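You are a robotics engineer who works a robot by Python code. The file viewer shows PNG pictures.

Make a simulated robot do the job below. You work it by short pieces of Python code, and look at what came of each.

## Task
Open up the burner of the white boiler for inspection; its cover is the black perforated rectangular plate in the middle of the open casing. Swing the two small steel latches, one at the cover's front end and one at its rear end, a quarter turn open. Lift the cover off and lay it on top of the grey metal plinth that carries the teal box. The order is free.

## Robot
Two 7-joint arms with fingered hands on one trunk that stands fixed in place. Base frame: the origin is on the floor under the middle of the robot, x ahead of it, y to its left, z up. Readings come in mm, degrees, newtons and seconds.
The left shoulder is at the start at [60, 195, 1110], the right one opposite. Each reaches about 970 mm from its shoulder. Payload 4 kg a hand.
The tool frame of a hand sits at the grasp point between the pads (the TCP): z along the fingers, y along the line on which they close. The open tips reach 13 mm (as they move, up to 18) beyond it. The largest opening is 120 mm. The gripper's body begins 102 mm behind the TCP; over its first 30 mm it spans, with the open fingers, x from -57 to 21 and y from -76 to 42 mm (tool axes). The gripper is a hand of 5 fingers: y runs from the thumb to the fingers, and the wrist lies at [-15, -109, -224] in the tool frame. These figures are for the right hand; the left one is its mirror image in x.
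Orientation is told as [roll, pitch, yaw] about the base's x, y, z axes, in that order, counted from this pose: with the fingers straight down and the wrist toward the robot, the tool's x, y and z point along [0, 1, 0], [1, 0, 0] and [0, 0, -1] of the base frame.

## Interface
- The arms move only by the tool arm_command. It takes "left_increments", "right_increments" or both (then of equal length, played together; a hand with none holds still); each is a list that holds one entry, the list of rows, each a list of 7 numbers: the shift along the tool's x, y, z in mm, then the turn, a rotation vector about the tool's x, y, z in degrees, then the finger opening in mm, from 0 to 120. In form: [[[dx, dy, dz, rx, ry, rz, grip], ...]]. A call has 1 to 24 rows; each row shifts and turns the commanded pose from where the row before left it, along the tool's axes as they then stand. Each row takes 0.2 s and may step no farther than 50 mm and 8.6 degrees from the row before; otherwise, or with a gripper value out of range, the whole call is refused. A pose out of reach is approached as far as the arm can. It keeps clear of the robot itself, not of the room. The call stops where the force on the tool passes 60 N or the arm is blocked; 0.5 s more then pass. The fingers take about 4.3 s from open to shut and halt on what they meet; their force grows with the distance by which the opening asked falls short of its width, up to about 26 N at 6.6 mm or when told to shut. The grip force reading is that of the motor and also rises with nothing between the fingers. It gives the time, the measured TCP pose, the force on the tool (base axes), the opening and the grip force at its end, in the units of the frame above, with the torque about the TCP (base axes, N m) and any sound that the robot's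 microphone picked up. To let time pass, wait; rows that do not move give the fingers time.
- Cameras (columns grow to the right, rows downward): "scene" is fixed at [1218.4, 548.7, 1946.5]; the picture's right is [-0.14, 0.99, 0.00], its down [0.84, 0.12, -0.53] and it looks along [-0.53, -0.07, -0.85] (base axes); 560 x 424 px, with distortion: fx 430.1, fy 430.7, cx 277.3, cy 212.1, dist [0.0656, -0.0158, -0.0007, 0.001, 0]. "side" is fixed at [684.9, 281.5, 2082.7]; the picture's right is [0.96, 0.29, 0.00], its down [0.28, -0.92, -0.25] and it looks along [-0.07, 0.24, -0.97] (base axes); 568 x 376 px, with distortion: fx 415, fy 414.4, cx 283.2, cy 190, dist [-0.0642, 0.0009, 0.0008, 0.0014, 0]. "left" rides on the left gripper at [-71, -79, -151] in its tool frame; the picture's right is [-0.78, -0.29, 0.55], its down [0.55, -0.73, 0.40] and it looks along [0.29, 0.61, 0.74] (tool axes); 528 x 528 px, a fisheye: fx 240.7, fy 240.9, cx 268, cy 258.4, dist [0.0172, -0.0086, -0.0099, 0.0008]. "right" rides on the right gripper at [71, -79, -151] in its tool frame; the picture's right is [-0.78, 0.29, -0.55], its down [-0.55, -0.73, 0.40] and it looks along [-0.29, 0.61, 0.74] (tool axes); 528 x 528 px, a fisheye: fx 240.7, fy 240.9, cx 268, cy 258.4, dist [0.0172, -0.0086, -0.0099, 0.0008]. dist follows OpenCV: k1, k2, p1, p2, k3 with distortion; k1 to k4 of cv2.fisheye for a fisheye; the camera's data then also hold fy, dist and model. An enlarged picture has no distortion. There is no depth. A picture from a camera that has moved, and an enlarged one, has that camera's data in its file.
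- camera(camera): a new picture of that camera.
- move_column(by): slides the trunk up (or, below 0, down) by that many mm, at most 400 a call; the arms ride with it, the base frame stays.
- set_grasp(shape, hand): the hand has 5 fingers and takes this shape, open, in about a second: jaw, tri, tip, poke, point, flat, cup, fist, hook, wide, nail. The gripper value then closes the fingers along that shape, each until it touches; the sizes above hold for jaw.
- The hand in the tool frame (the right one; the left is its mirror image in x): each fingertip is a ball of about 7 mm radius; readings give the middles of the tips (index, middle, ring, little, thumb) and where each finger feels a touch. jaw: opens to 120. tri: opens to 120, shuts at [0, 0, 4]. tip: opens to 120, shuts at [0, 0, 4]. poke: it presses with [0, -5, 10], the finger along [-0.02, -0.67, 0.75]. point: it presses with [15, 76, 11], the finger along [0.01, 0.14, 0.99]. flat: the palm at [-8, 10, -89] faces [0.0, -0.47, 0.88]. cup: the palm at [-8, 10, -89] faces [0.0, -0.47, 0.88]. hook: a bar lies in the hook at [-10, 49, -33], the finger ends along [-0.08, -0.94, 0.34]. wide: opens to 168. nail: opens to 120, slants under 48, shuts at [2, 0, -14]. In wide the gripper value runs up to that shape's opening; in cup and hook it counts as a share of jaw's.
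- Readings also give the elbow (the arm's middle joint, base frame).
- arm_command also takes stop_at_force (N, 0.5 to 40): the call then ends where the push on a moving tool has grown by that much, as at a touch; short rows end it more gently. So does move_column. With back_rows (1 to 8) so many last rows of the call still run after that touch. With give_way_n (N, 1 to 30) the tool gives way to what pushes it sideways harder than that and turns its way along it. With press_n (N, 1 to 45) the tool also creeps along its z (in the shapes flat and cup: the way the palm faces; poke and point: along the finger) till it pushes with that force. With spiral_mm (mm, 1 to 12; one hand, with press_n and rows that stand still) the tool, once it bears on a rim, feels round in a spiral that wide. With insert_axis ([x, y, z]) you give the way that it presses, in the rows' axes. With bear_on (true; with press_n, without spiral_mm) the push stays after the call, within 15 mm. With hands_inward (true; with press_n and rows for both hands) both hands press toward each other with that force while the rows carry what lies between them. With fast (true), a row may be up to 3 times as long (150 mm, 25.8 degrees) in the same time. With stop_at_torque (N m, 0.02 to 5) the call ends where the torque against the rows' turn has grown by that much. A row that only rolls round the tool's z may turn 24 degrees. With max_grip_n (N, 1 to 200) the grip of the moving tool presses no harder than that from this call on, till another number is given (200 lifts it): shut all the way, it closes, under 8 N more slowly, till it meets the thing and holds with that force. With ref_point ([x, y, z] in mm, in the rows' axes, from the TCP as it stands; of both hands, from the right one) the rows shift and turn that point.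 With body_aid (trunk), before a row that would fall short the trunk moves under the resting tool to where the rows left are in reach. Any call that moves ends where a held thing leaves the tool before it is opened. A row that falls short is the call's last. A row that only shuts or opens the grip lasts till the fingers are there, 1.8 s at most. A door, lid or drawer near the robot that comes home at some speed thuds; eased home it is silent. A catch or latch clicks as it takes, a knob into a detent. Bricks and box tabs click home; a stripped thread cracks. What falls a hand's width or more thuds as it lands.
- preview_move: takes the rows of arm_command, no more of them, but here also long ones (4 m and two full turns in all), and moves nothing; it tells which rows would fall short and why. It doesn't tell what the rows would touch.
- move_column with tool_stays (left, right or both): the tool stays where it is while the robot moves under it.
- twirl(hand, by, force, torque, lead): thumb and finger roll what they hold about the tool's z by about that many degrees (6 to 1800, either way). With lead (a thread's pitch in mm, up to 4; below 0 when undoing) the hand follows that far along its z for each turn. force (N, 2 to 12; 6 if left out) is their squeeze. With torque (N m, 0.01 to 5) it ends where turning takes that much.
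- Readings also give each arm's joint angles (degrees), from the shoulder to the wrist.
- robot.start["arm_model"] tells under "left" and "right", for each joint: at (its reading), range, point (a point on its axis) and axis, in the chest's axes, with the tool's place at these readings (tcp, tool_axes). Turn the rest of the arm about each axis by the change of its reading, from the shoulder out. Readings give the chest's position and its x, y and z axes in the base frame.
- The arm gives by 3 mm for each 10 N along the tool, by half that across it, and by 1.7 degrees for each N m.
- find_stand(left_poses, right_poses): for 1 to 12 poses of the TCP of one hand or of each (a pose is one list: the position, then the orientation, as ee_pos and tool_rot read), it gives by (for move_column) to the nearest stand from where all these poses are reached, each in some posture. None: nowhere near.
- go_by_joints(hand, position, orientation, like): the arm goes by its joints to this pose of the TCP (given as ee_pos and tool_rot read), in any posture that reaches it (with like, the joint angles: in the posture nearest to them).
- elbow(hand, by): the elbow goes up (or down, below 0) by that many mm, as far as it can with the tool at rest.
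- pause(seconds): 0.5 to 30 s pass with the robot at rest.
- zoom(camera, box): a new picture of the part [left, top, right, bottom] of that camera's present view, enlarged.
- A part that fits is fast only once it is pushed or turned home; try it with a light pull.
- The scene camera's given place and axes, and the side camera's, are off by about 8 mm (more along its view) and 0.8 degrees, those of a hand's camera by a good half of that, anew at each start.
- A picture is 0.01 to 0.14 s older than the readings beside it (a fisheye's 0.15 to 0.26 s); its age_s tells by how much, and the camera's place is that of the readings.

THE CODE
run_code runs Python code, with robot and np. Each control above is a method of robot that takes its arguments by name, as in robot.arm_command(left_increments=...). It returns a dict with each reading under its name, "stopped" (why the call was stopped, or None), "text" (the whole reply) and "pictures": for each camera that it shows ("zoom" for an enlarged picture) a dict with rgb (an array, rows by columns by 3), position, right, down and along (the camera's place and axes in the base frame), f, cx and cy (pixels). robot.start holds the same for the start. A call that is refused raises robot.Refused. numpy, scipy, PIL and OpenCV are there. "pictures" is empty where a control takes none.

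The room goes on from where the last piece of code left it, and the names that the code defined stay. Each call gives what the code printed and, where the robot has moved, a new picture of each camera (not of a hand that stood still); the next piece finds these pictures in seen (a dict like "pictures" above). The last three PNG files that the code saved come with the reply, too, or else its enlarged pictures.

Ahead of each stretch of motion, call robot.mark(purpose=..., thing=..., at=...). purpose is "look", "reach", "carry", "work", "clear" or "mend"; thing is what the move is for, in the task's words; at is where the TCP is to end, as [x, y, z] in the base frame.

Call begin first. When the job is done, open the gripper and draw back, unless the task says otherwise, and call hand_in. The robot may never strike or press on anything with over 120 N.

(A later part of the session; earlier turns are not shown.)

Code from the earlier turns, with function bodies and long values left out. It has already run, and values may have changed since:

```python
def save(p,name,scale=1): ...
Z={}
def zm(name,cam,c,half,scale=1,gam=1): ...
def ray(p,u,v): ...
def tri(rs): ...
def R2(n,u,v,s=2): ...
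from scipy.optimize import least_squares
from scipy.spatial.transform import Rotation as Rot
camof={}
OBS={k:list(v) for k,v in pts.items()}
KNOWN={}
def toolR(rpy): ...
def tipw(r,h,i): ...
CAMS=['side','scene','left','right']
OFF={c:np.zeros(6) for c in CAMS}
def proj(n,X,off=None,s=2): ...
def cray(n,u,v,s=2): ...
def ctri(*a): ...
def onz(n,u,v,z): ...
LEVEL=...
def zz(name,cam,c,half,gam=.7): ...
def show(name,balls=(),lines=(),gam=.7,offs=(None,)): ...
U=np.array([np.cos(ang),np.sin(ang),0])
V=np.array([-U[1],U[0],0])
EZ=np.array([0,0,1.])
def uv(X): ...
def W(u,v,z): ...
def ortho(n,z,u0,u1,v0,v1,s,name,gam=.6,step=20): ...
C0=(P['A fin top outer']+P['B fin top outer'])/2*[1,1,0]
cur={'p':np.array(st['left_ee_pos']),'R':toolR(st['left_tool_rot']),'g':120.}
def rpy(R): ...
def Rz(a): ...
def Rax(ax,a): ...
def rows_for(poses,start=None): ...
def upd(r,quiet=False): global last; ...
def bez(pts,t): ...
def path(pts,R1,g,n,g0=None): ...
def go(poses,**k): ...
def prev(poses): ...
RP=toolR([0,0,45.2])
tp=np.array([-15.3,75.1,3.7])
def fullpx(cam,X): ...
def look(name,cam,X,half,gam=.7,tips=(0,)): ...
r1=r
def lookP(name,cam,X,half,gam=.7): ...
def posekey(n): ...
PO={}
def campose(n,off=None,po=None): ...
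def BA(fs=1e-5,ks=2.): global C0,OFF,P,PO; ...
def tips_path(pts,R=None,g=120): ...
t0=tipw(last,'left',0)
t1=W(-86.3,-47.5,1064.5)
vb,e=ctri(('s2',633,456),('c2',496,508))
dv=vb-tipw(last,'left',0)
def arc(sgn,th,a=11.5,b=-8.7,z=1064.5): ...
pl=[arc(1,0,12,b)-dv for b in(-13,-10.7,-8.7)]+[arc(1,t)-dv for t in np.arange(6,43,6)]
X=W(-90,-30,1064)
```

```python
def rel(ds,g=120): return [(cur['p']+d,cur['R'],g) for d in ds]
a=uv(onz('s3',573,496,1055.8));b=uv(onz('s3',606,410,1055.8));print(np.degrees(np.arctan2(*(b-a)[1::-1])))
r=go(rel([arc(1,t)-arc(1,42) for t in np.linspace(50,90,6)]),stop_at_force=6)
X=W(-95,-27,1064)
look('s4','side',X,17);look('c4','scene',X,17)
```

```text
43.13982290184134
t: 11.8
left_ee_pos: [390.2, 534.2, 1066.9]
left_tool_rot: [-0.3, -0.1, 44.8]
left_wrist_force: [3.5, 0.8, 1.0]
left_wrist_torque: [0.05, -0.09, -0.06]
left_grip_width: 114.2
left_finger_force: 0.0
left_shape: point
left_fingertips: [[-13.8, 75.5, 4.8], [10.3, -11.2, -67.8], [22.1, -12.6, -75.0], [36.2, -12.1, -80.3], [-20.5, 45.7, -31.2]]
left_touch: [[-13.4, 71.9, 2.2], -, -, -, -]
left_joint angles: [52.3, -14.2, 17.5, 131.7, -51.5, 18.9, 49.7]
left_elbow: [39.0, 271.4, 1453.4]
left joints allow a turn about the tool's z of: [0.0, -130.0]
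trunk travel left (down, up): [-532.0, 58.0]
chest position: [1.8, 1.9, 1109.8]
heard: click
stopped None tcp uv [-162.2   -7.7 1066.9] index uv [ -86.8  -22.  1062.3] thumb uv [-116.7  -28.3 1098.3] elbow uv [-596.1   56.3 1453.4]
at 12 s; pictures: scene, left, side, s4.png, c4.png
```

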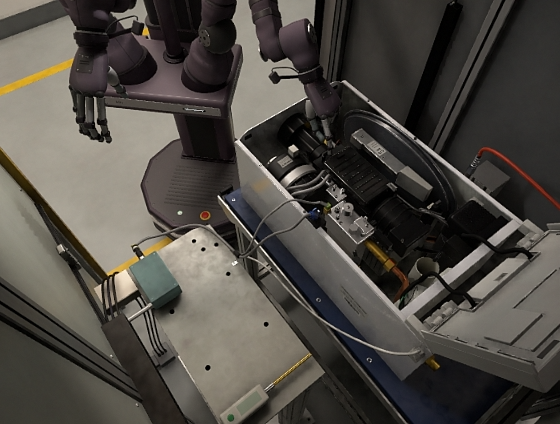

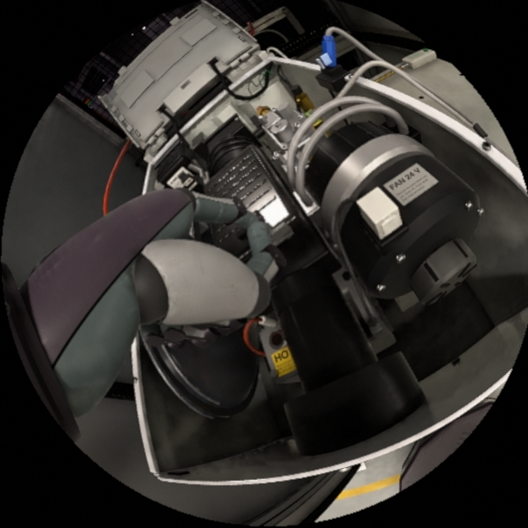

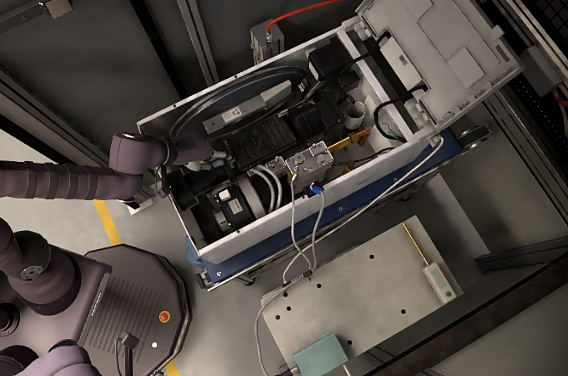

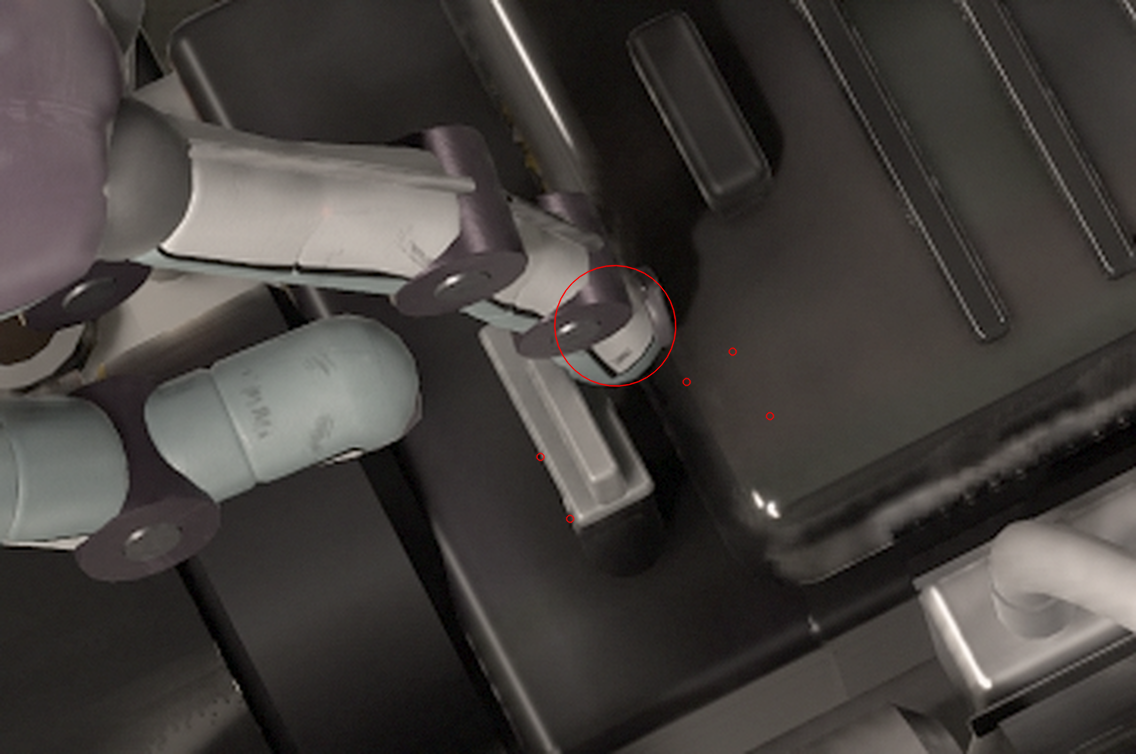

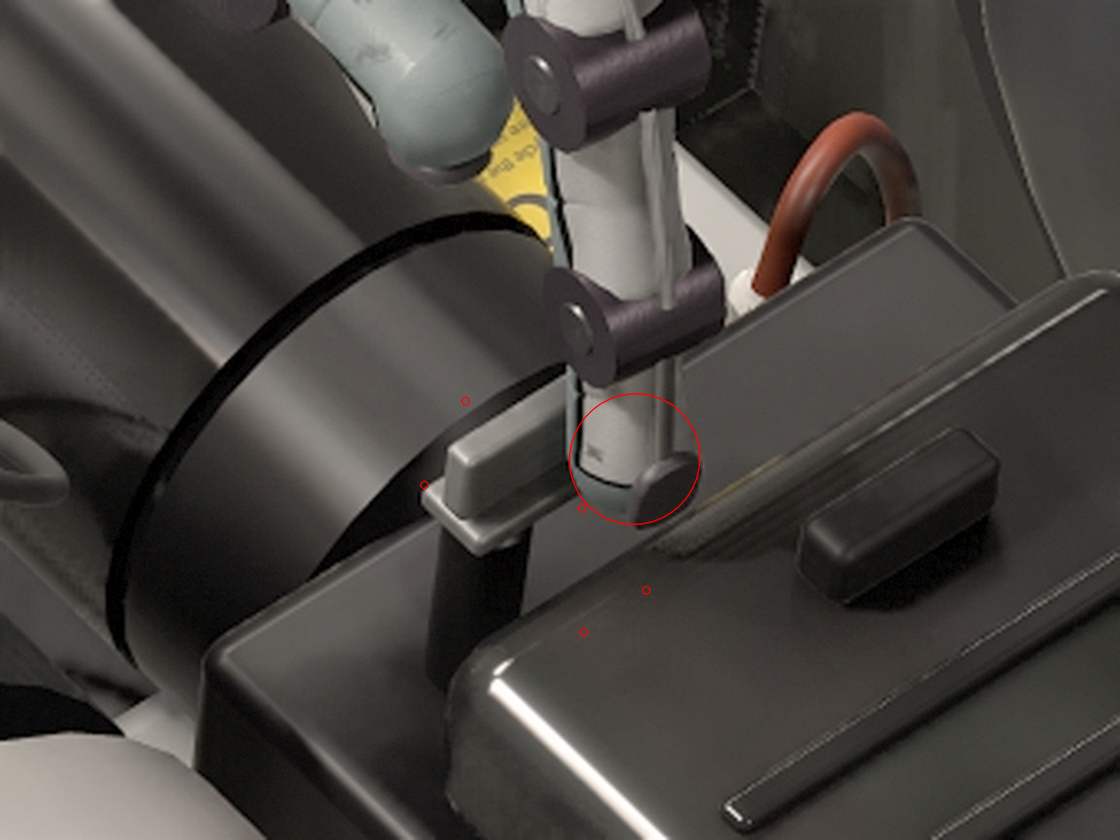

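```python
a=uv(onz('s4',580,526,1055.8));b=uv(onz('s4',481,335,1055.8));print('A angle',np.degrees(np.arctan2(*(b-a)[1::-1])))
tB=W(85.7,48.5,1063.5);o=RP@tp
robot.mark(purpose='reach',thing='rear steel latch',at=(tB-o).tolist())
r=go(path([cur['p']+25*U+45*EZ,tB-o+60*EZ-15*U,tB-o+15*EZ],RP,120,10))
if not r['stopped']:
    t0=cur['p']+cur['R']@tp
    r=go(tips_path([t0+(tB-t0)*[min(1,s*1.6),min(1,s*1.6),s] for s in(.3,.6,.85,1)]),stop_at_force=4)
X=W(90,38,1064)
look('s5','side',X,17);look('c5','scene',X,17)
```

```text
A angle 89.48814593422647
t: 14.4
left_ee_pos: [458.7, 708.6, 1083.0]
left_tool_rot: [0.1, 0.0, 45.5]
left_wrist_force: [0.0, 0.3, -0.6]
left_wrist_torque: [0.03, 0.01, -0.01]
left_grip_width: 114.2
left_finger_force: 0.1
left_shape: point
left_fingertips: [[-13.9, 74.7, 4.1], [10.3, -11.2, -67.8], [22.1, -12.6, -75.0], [36.2, -12.1, -80.3], [-20.5, 45.7, -31.2]]
left_joint angles: [48.1, 11.0, 7.8, 90.2, -30.5, 30.5, 18.9]
left_elbow: [133.8, 377.8, 1403.5]
left joints allow a turn about the tool's z of: [90.0, -120.0]
trunk travel left (down, up): [-532.0, 58.0]
chest position: [2.8, 1.8, 1110.2]
stopped None tcp uv [   9.8   66.6 1083. ] index uv [  84.6   53.1 1078.9] thumb uv [  55.6   46.3 1114.2] elbow uv [-453.8   64.1 1403.5]
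t: 15.8
left_ee_pos: [461.1, 707.5, 1067.0]
left_tool_rot: [0.2, 0.0, 45.5]
left_wrist_force: [0.1, 0.5, 0.2]
left_wrist_torque: [-0.07, 0.0, 0.01]
left_grip_width: 114.2
left_finger_force: 0.0
left_shape: point
left_fingertips: [[-13.9, 74.7, 4.1], [10.3, -11.2, -67.8], [22.1, -12.6, -75.0], [36.2, -12.1, -80.3], [-20.5, 45.7, -31.2]]
left_joint angles: [47.4, 11.7, 6.7, 92.0, -32.3, 28.1, 21.0]
left_elbow: [137.6, 381.2, 1403.8]
left joints allow a turn about the tool's z of: [90.0, -120.0]
trunk travel left (down, up): [-532.0, 58.0]
chest position: [2.8, 1.8, 1110.2]
stopped None tcp uv [  10.7   64.1 1067. ] index uv [  85.5   50.6 1062.9] thumb uv [  56.6   43.8 1098.1] elbow uv [-448.7   63.8 1403.8]
at 16 s; pictures: scene, left, side, s5.png, c5.png
```

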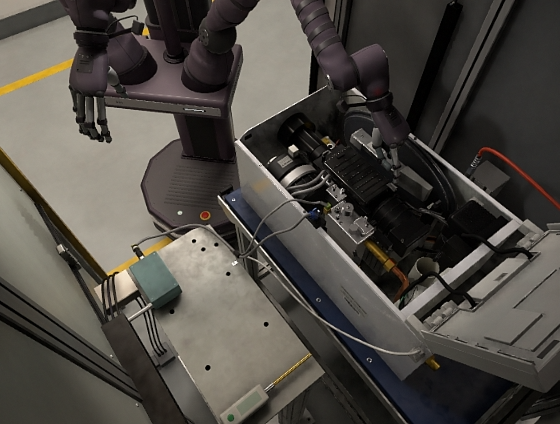

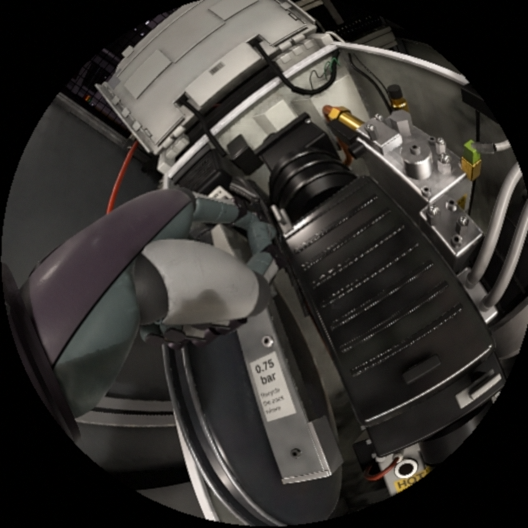

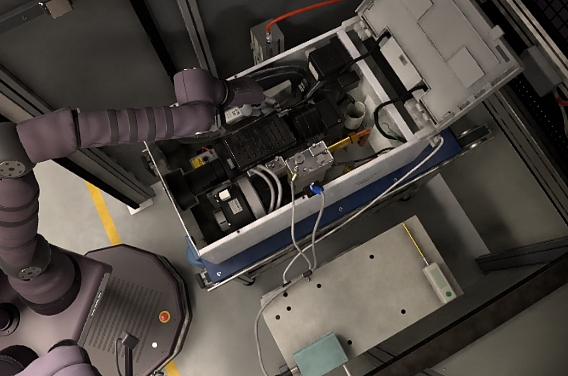

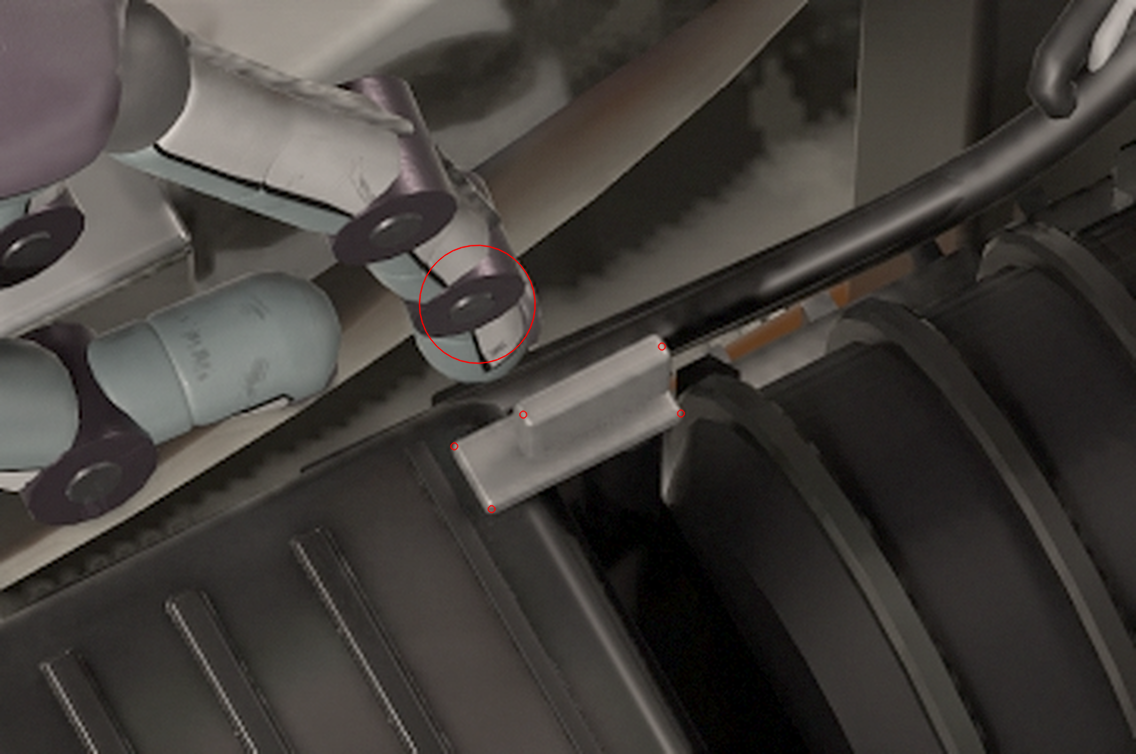

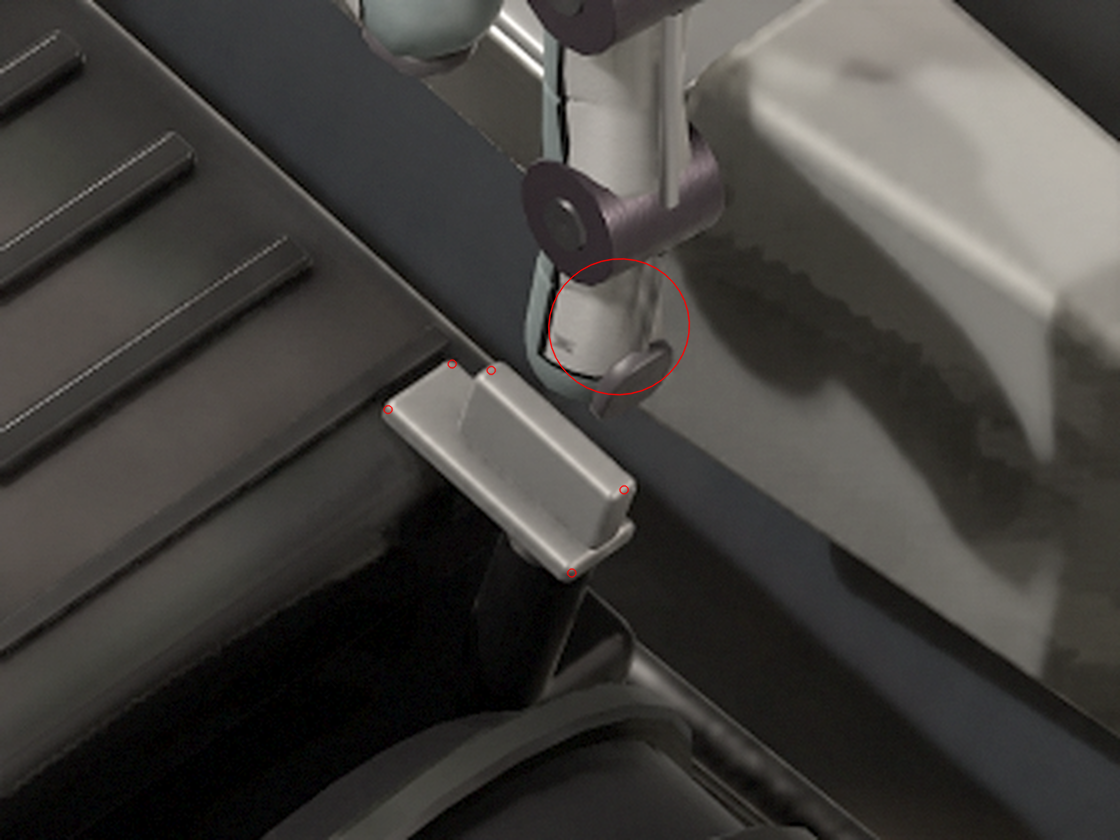

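```python
r5=last
lookP('l5a','left',W(10,-70,1040),60);lookP('l5b','left',W(0,50,1035),100,gam=.55)
vb,e=ctri(('s5',475,323),('c5',592,335));print(uv(vb),e)
pl=[arc(-1,0,11.8,b,1062.7) for b in(-11.5,-8.7)]+[arc(-1,t,11.5,-8.7,1062.7) for t in np.linspace(7.5,90,12)]
robot.mark(purpose='work',thing='rear steel latch',at=(cur['p']+pl[-1]-vb).tolist())
r=go(rel([q-vb for q in pl]),stop_at_force=6)
X=W(98,27,1064)
look('s6','side',X,17);look('c6','scene',X,17);look('l6','left',X,35)
```

```text
l5a {'rib1 R': [521, 1025], 'valve': [241, 203], 'vs1': [277, 429], 'vs2': [455, 476], 'vs3': [466, 671]}
l5b {'handle top L': [888, 733], 'handle top R': [1091, 663], 'B fin top inner': [284, 4], 'B plate tip L': [302, 61], 'B plate tip R': [336, 36], 'rib6 L': [343, 130], 'rib5 L': [373, 194], 'br2': [232, 487], 'lab1': [229, 898], 'lab2': [263, 534]}
[  84.2   48.8 1061.6] [0.3 0.3]
t: 19.3
left_ee_pos: [483.6, 691.8, 1069.5]
left_tool_rot: [0.0, -0.3, 45.6]
left_wrist_force: [-3.5, -2.2, 2.4]
left_wrist_torque: [0.06, -0.09, 0.0]
left_grip_width: 114.2
left_finger_force: 0.0
left_shape: point
left_fingertips: [[-14.9, 74.2, 3.8], [10.3, -11.2, -67.8], [22.1, -12.6, -75.0], [36.2, -12.1, -80.3], [-20.5, 45.7, -31.2]]
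left_touch: [[-13.7, 79.9, 3.2], -, -, -, -]
left_joint angles: [43.6, 12.2, 5.5, 92.7, -36.8, 28.2, 27.0]
left_elbow: [144.1, 379.6, 1404.3]
left joints allow a turn about the tool's z of: [90.0, -120.0]
trunk travel left (down, up): [-532.0, 58.0]
chest position: [2.5, 1.4, 1110.2]
heard: click
stopped None tcp uv [  15.5   37.1 1069.5] index uv [  89.8   22.7 1066.1] thumb uv [  61.1   16.9 1100.9] elbow uv [-445.3   58.  1404.3]
at 19 s; pictures: scene, left, side, s6.png, c6.png, l6.png
```

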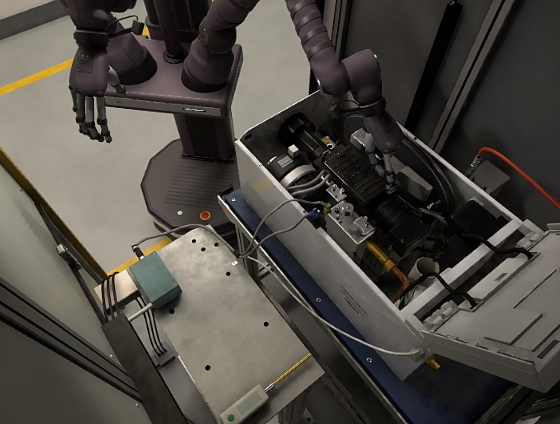

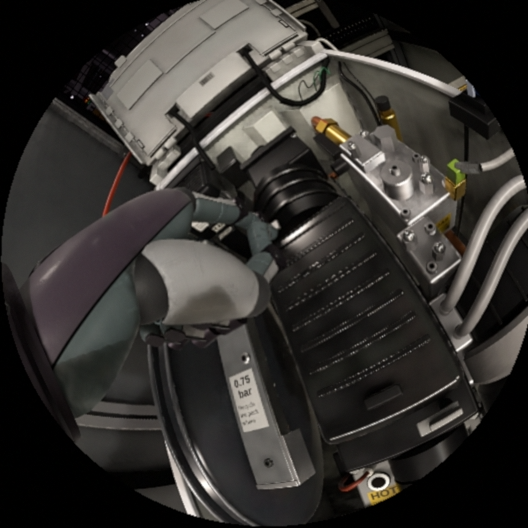

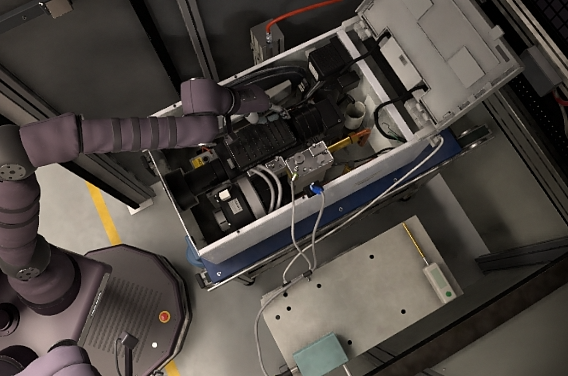

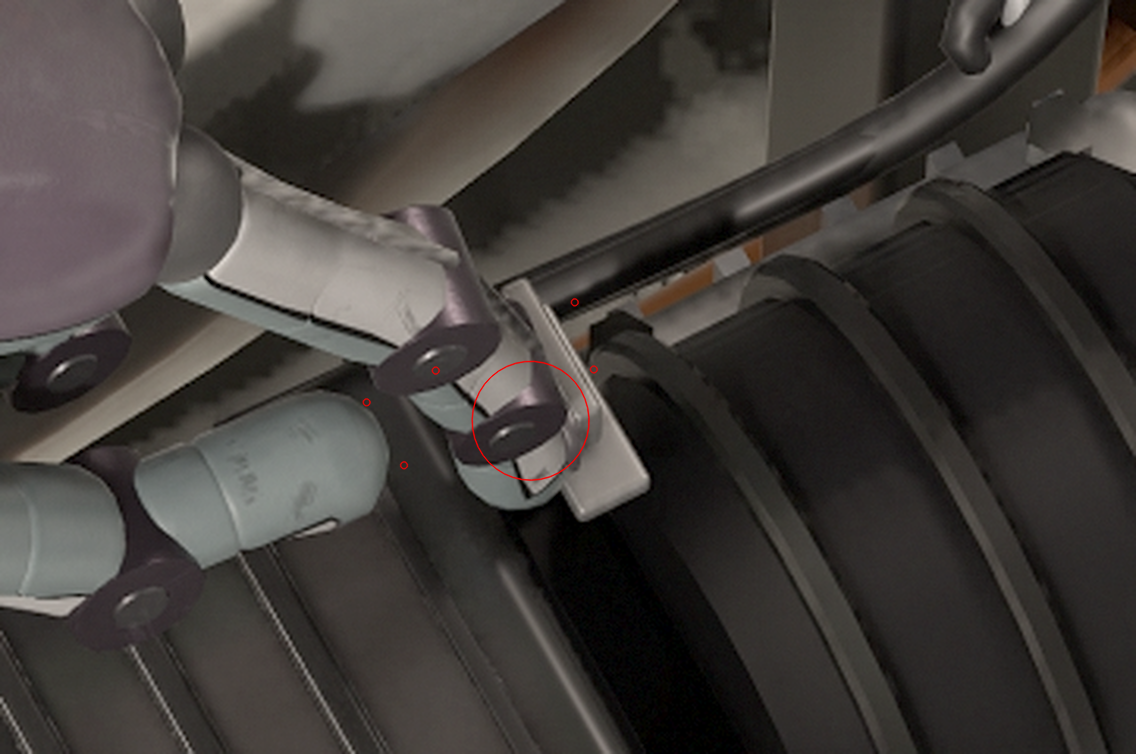

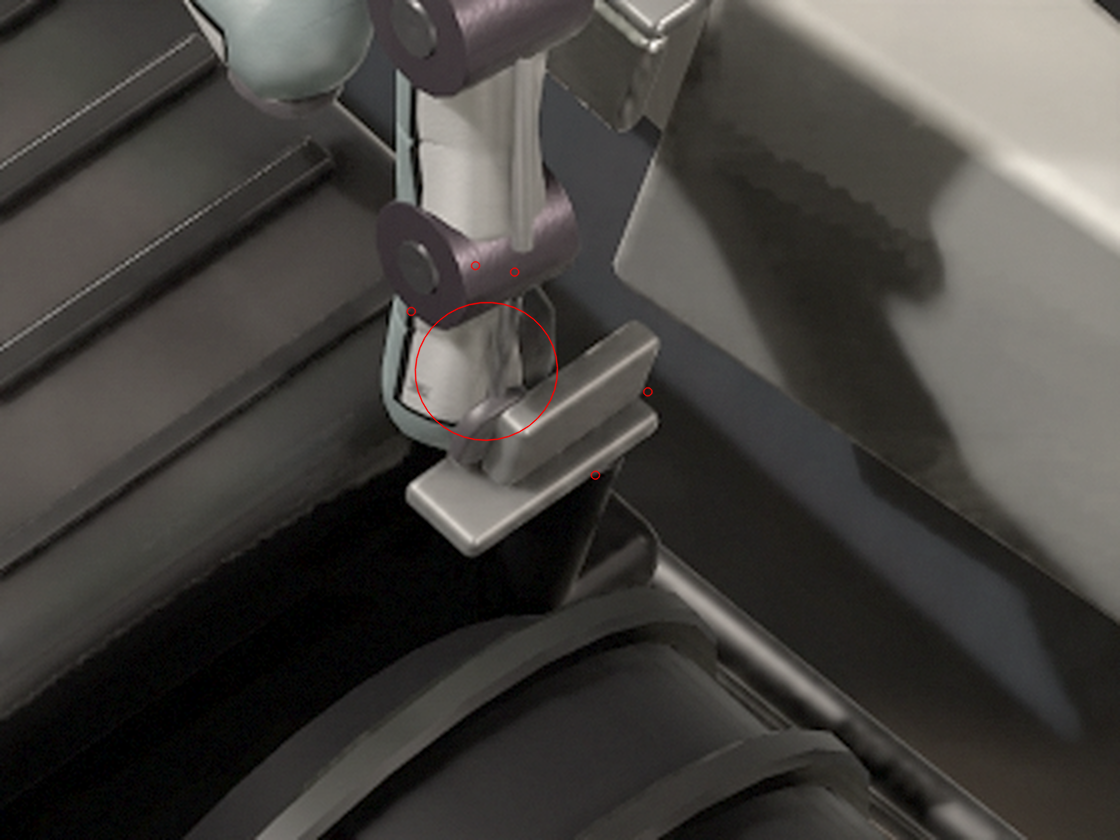

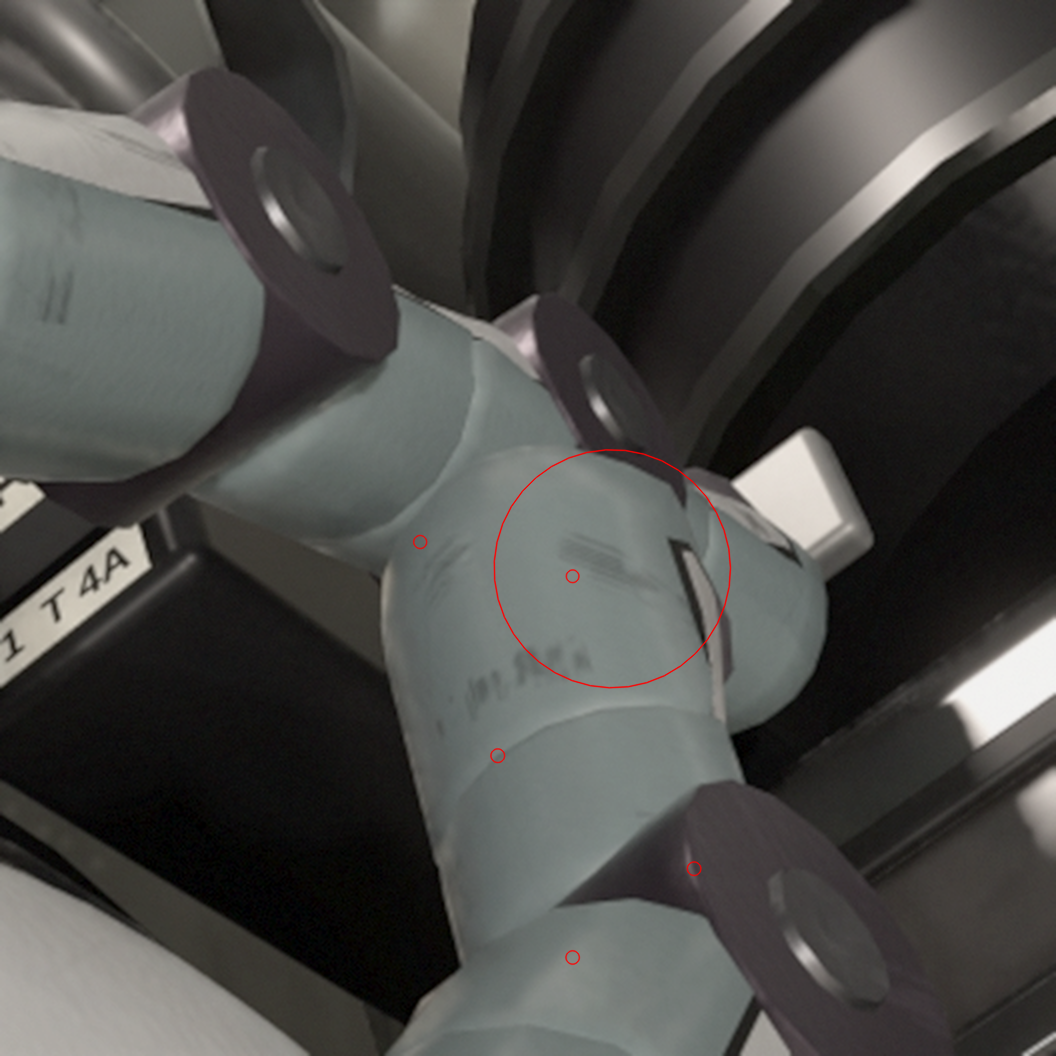

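```python
a=uv(onz('c6',473,543,1055.8));b=uv(onz('c6',656,417,1055.8));print('B angle',np.degrees(np.arctan2(*(b-a)[1::-1])))
zz('c7','scene',fullpx('scene',W(0,-60,1040)),22,gam=.5);show('c7',gam=.5)
show('l5a',[(P[k],.3) for k in P if k[0] in 'vr']);show('l5b',[(P[k],.3) for k in ('br2','lab1','lab2','rib6 L','rib5 L')],gam=.55)
```

```text
B angle 89.42221670011263
at 19 s; pictures: c7.png, l5a.png, l5b.png
```

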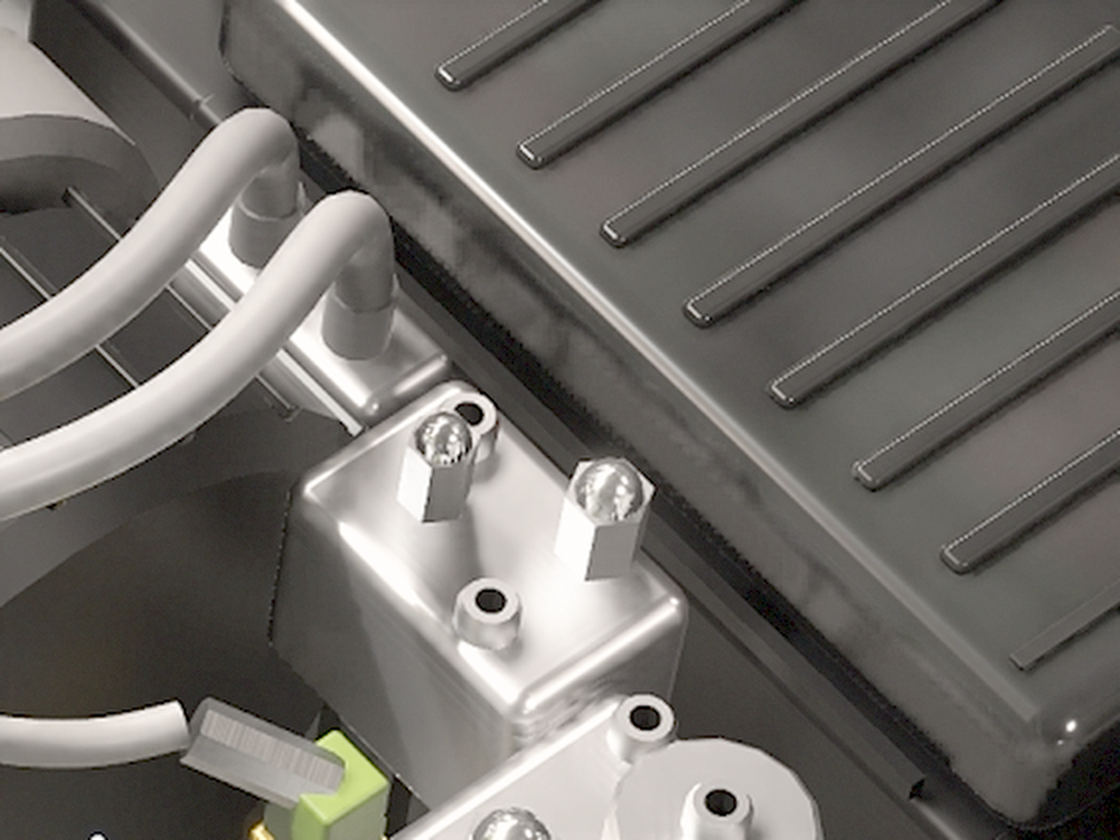

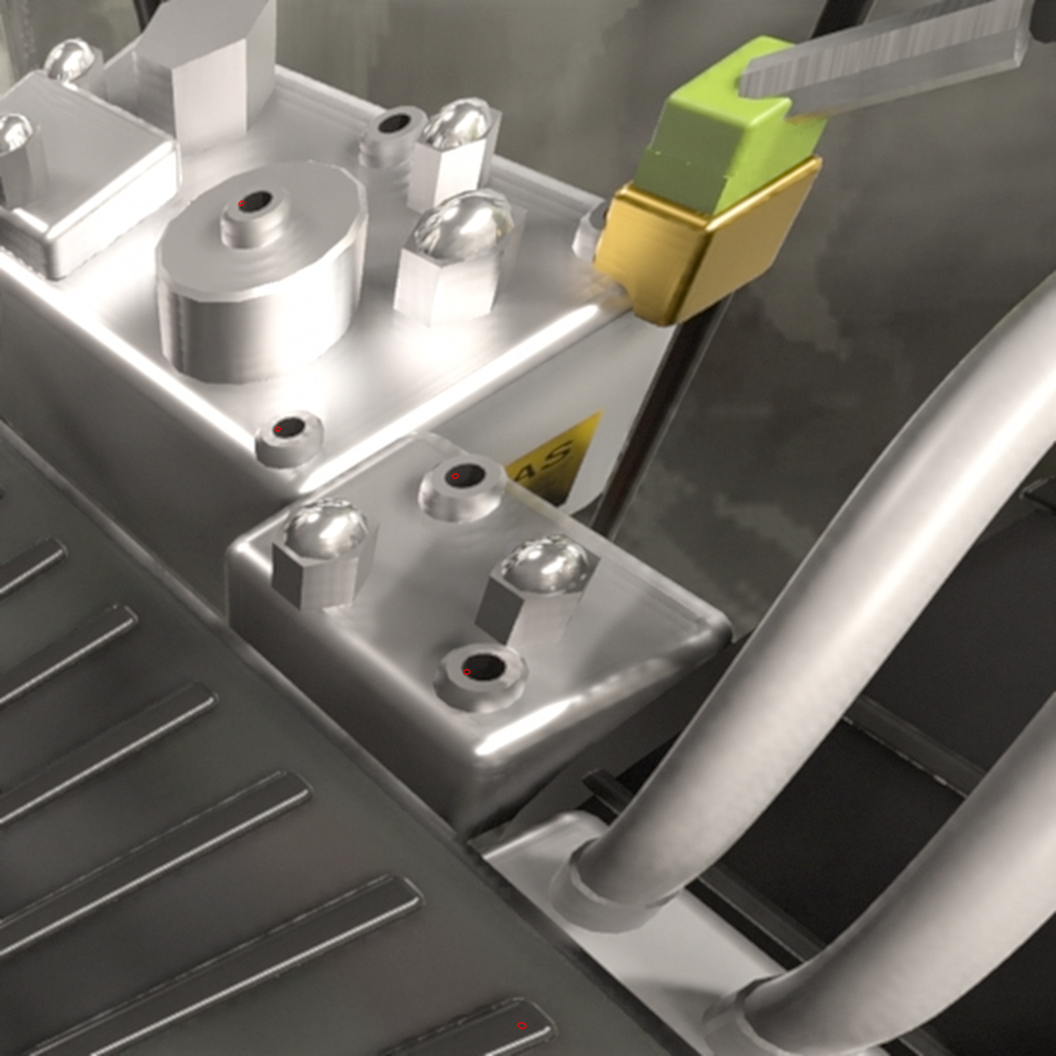

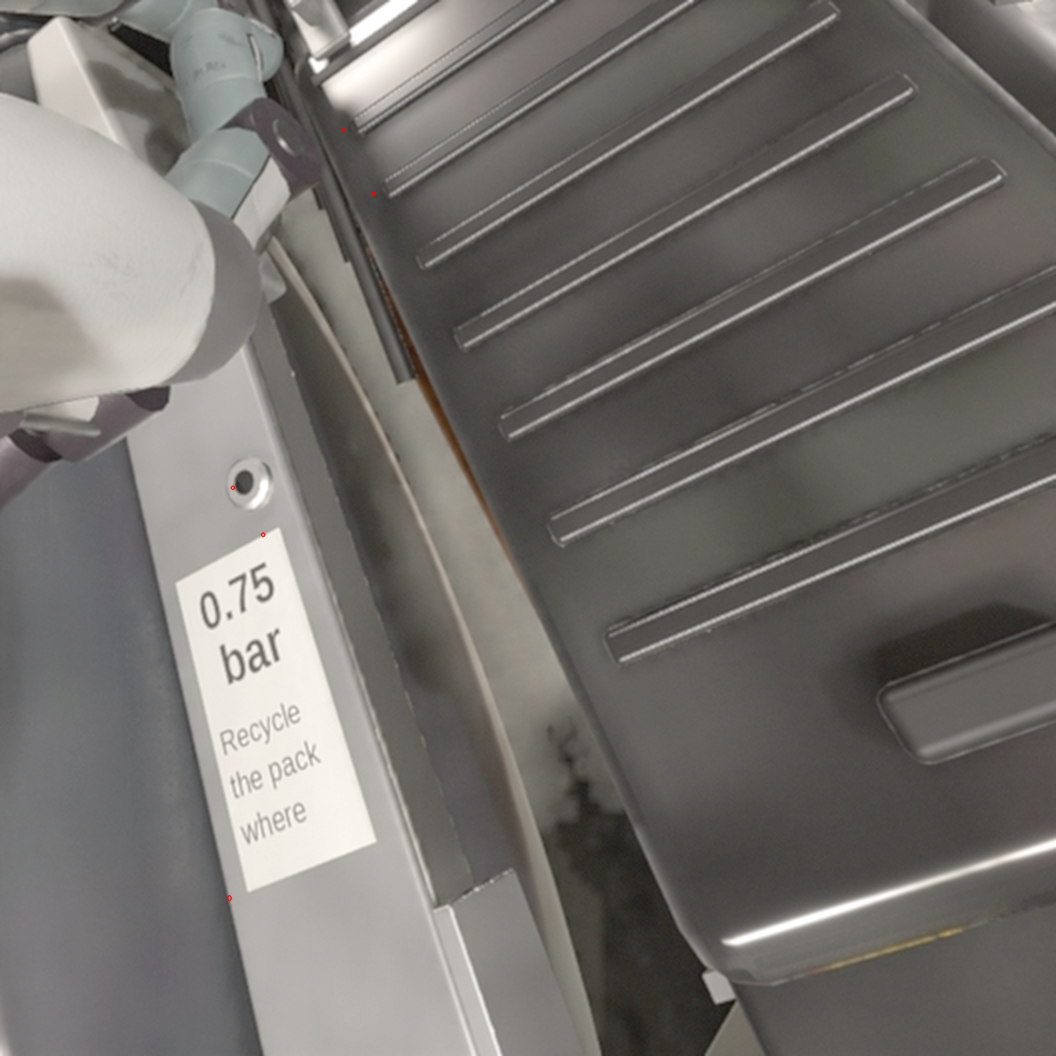

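```python
zz('s8','side',(310,215),50);zz('c8','scene',(285,228),50)
for nm,o in {'pl edge L1':('sp',400,225),'pl edge L2':('sp',700,61),'pl edge R1':('sp',630,609),'pl edge R2':('sp',1039,368),'clampfoot':('sp',319,298)}.items(): print(nm,uv(onz(*o,898.8)))
print('teal corner',uv(onz('cp',419,308,898.8)),uv(onz('cp',310,378,898.8)),'clamp',uv(ctri(('sp',312,269),('cp',651,144))[0]),'probe',uv(onz('sp',845,255,915)))
RG=toolR([0,0,135.2]);G=W(1,-1.6,1046)
for psi in(0,15,30,45):
  for u,v in[(10,-470),(20,-475),(30,-480),(40,-485)]:
    X=W(u,v,917);R=toolR([0,0,psi]);w=X+R@[15,-109,-224]
    print(psi,u,v,round(np.linalg.norm(w-[61,195,1110])),robot.find_stand(left_poses=[[*X.tolist(),0,0,psi]]).get('by'),[uv(X+R@[a,b,0])[:2].round().tolist() for a in(-86,86) for b in(-50,50)])
prev([(G+65*EZ,RG,120),(G,RG,120),(G+150*EZ,RG,120),(W(0,-330,1170),toolR([0,0,60]),120),(W(20,-475,980),toolR([0,0,30]),120),(W(20,-475,917),toolR([0,0,30]),120)])
```

```text
pl edge L1 [  14.5 -362.8  898.8]
pl edge L2 [ 228.8 -363.8  898.8]
pl edge R1 [  22.6 -616.9  898.8]
pl edge R2 [ 308.6 -616.9  898.8]
clampfoot [ -50.2 -377.4  898.8]
teal corner [ -62.9 -528.8  898.8] [ -64.2 -603.3  898.8] clamp [ -48.9 -361.9  940.8] probe [ 237.9 -504.6  915. ]
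0 10 -470 687 None [[-86.0, -495.0], [-16.0, -566.0], [36.0, -374.0], [106.0, -445.0]]
0 20 -475 698 None [[-76.0, -500.0], [-6.0, -571.0], [46.0, -379.0], [116.0, -450.0]]
0 30 -480 709 None [[-66.0, -505.0], [4.0, -576.0], [56.0, -384.0], [126.0, -455.0]]
0 40 -485 720 None [[-56.0, -510.0], [14.0, -581.0], [66.0, -389.0], [136.0, -460.0]]
15 10 -470 681 0.0 [[-76.0, -519.0], [10.0, -569.0], [10.0, -371.0], [96.0, -421.0]]
15 20 -475 692 None [[-66.0, -524.0], [20.0, -574.0], [20.0, -376.0], [106.0, -426.0]]
15 30 -480 703 None [[-56.0, -529.0], [30.0, -579.0], [30.0, -381.0], [116.0, -431.0]]
15 40 -485 714 None [[-46.0, -534.0], [40.0, -584.0], [40.0, -386.0], [126.0, -436.0]]
30 10 -470 684 0.0 [[-61.0, -540.0], [36.0, -566.0], [-16.0, -374.0], [81.0, -400.0]]
30 20 -475 695 None [[-51.0, -545.0], [46.0, -571.0], [-6.0, -379.0], [91.0, -405.0]]
30 30 -480 706 None [[-41.0, -550.0], [56.0, -576.0], [4.0, -384.0], [101.0, -410.0]]
30 40 -485 717 None [[-31.0, -555.0], [66.0, -581.0], [14.0, -389.0], [111.0, -415.0]]
45 10 -470 695 None [[-40.0, -556.0], [60.0, -556.0], [-40.0, -384.0], [60.0, -384.0]]
45 20 -475 706 None [[-30.0, -561.0], [70.0, -561.0], [-30.0, -389.0], [70.0, -389.0]]
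45 30 -480 717 None [[-20.0, -566.0], [80.0, -566.0], [-20.0, -394.0], [80.0, -394.0]]
45 40 -485 728 None [[-10.0, -571.0], [90.0, -571.0], [-10.0, -399.0], [90.0, -399.0]]
every row is in reach
left fingertips at the last pose, as now bent (base frame): [[921.0, 357.0, 908.0], [835.0, 336.0, 982.0], [827.0, 346.0, 989.0], [821.0, 358.0, 994.0], [899.0, 339.0, 944.0]]
at 19 s; pictures: scene, side, s8.png, c8.png
```

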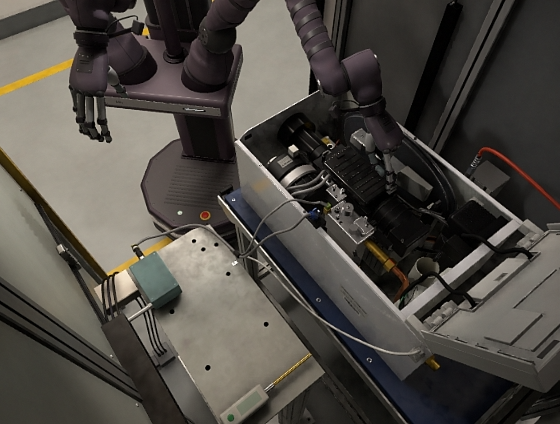

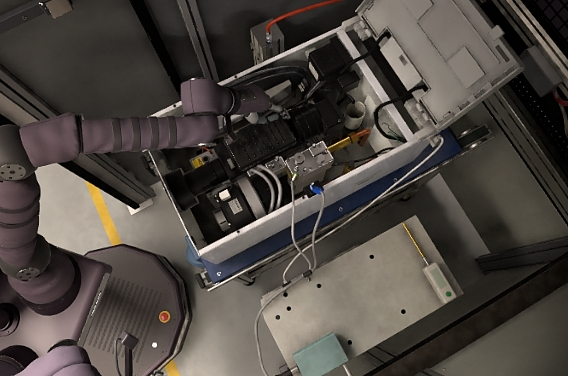

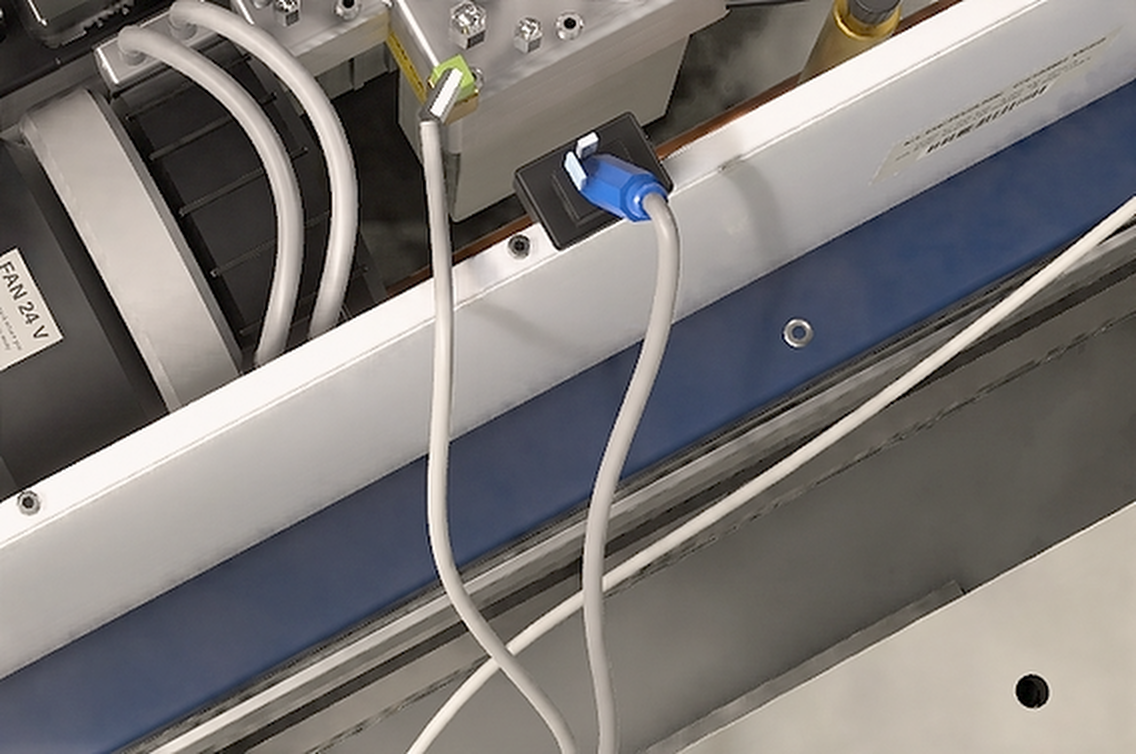

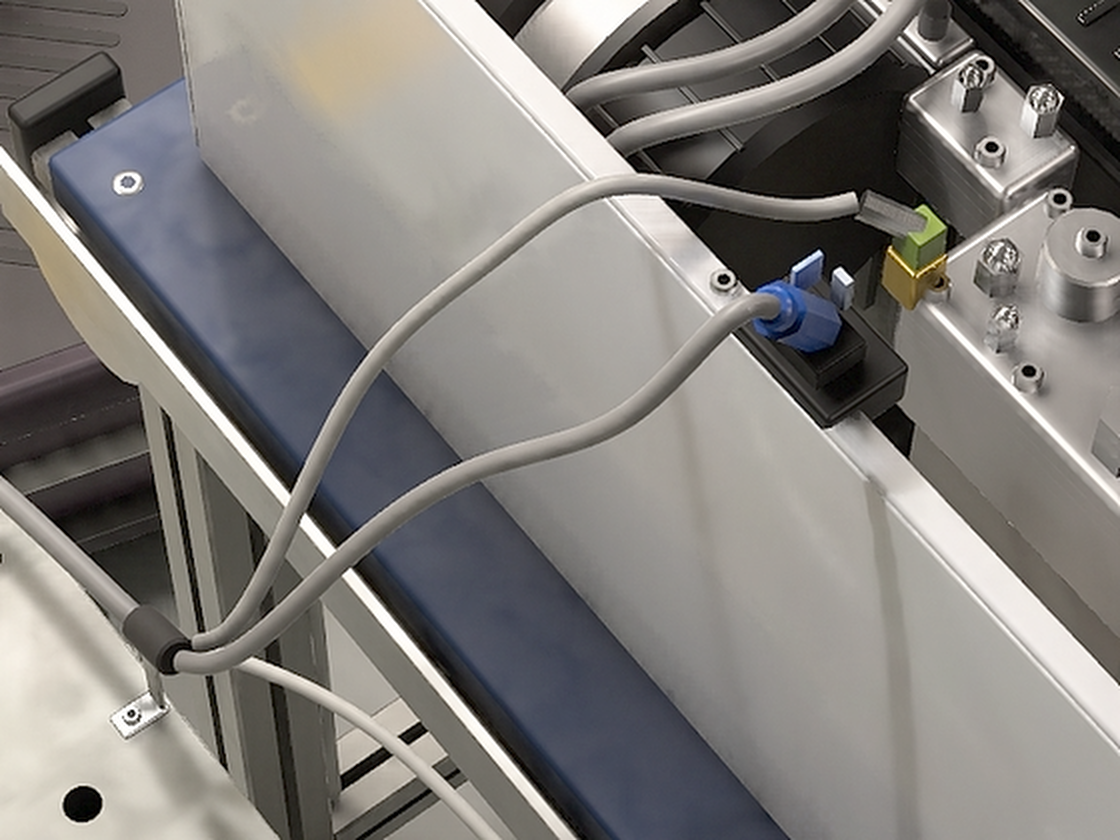

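```python
print('blue plug',uv(ctri(('s8',652,203),('c8',770,305))[0]))
RG=Rax(V,-7)@toolR([0,0,135.2]);G=W(1,-1.6,1046.5)
robot.mark(purpose='reach',thing='burner cover',at=G.tolist())
H=G+62*EZ
ps=path([cur['p']-6*U+45*EZ,H+8*EZ+10*V,H],RG,120,16)
# rise before the turn gets under way
ps=[(cur['p']-2.5*U+4*EZ,cur['R'],120)]+[(p+(1-i/15)*(-2.5*U+8*EZ),R,g) for i,(p,R,g) in enumerate(ps)]
rw=np.array(rows_for(ps));print(np.linalg.norm(rw[:,3:6],axis=1).max(),[uv(p+R@tp).round().tolist() for p,R,g in ps[:6]])
r=go(ps)
if not r['stopped']: r=upd(robot.set_grasp(shape='jaw',hand='left'))
X=W(0,-20,1075)
look('s9','side',X,35,tips=range(5));look('c9','scene',X,38,tips=range(5));look('l9','left',W(0,-50,1070),70,tips=range(5))
```

```text
blue plug [  57.1 -215.8 1127.8]
7.545941578699134 [[88.0, 22.0, 1070.0], [88.0, 25.0, 1078.0], [88.0, 30.0, 1083.0], [88.0, 35.0, 1089.0], [86.0, 42.0, 1095.0], [84.0, 48.0, 1101.0]]
t: 23.2
left_ee_pos: [501.5, 653.9, 1107.1]
left_tool_rot: [-6.7, -0.3, 135.0]
left_wrist_force: [-1.2, -0.5, 0.1]
left_wrist_torque: [-0.01, 0.02, 0.05]
left_grip_width: 114.2
left_finger_force: 0.1
left_shape: point
left_fingertips: [[-14.7, 75.1, 4.1], [10.3, -11.2, -67.8], [22.1, -12.6, -75.0], [36.2, -12.1, -80.3], [-20.5, 45.7, -31.2]]
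left_joint angles: [22.0, 25.3, -2.5, 75.7, -54.3, 85.1, 125.4]
left_elbow: [229.9, 366.0, 1369.6]
left joints allow a turn about the tool's z of: [90.0, -40.0]
trunk travel left (down, up): [-532.0, 58.0]
chest position: [3.3, 1.7, 1110.3]
stopped None tcp uv [   1.2   -2.3 1107.1] index uv [  16.5   72.8 1105.1] thumb uv [  18.1   43.2 1140.7] elbow uv [-394.5  -12.4 1369.6]
t: 24.1
left_ee_pos: [501.5, 653.9, 1107.3]
left_tool_rot: [-6.7, -0.3, 134.9]
left_wrist_force: [0.2, 0.6, -0.6]
left_wrist_torque: [0.0, -0.01, 0.02]
left_grip_width: 111.4
left_finger_force: 0.1
left_shape: jaw
left_fingertips: [[-6.1, 67.1, 5.1], [11.4, 63.6, 4.4], [26.9, 56.4, 1.6], [44.4, 59.0, -13.5], [-1.3, -63.9, 3.8]]
left_joint angles: [22.0, 25.3, -2.5, 75.7, -54.3, 85.1, 125.3]
left_elbow: [229.9, 366.0, 1369.6]
trunk travel left (down, up): [-532.0, 58.0]
chest position: [3.2, 1.6, 1110.3]
stopped None tcp uv [   1.2   -2.3 1107.3] index uv [   8.2   64.8 1103.3] thumb uv [   2.6  -66.2 1103.3] elbow uv [-394.5  -12.4 1369.6]
at 24 s; pictures: scene, left, side, s9.png, c9.png, l9.png
```

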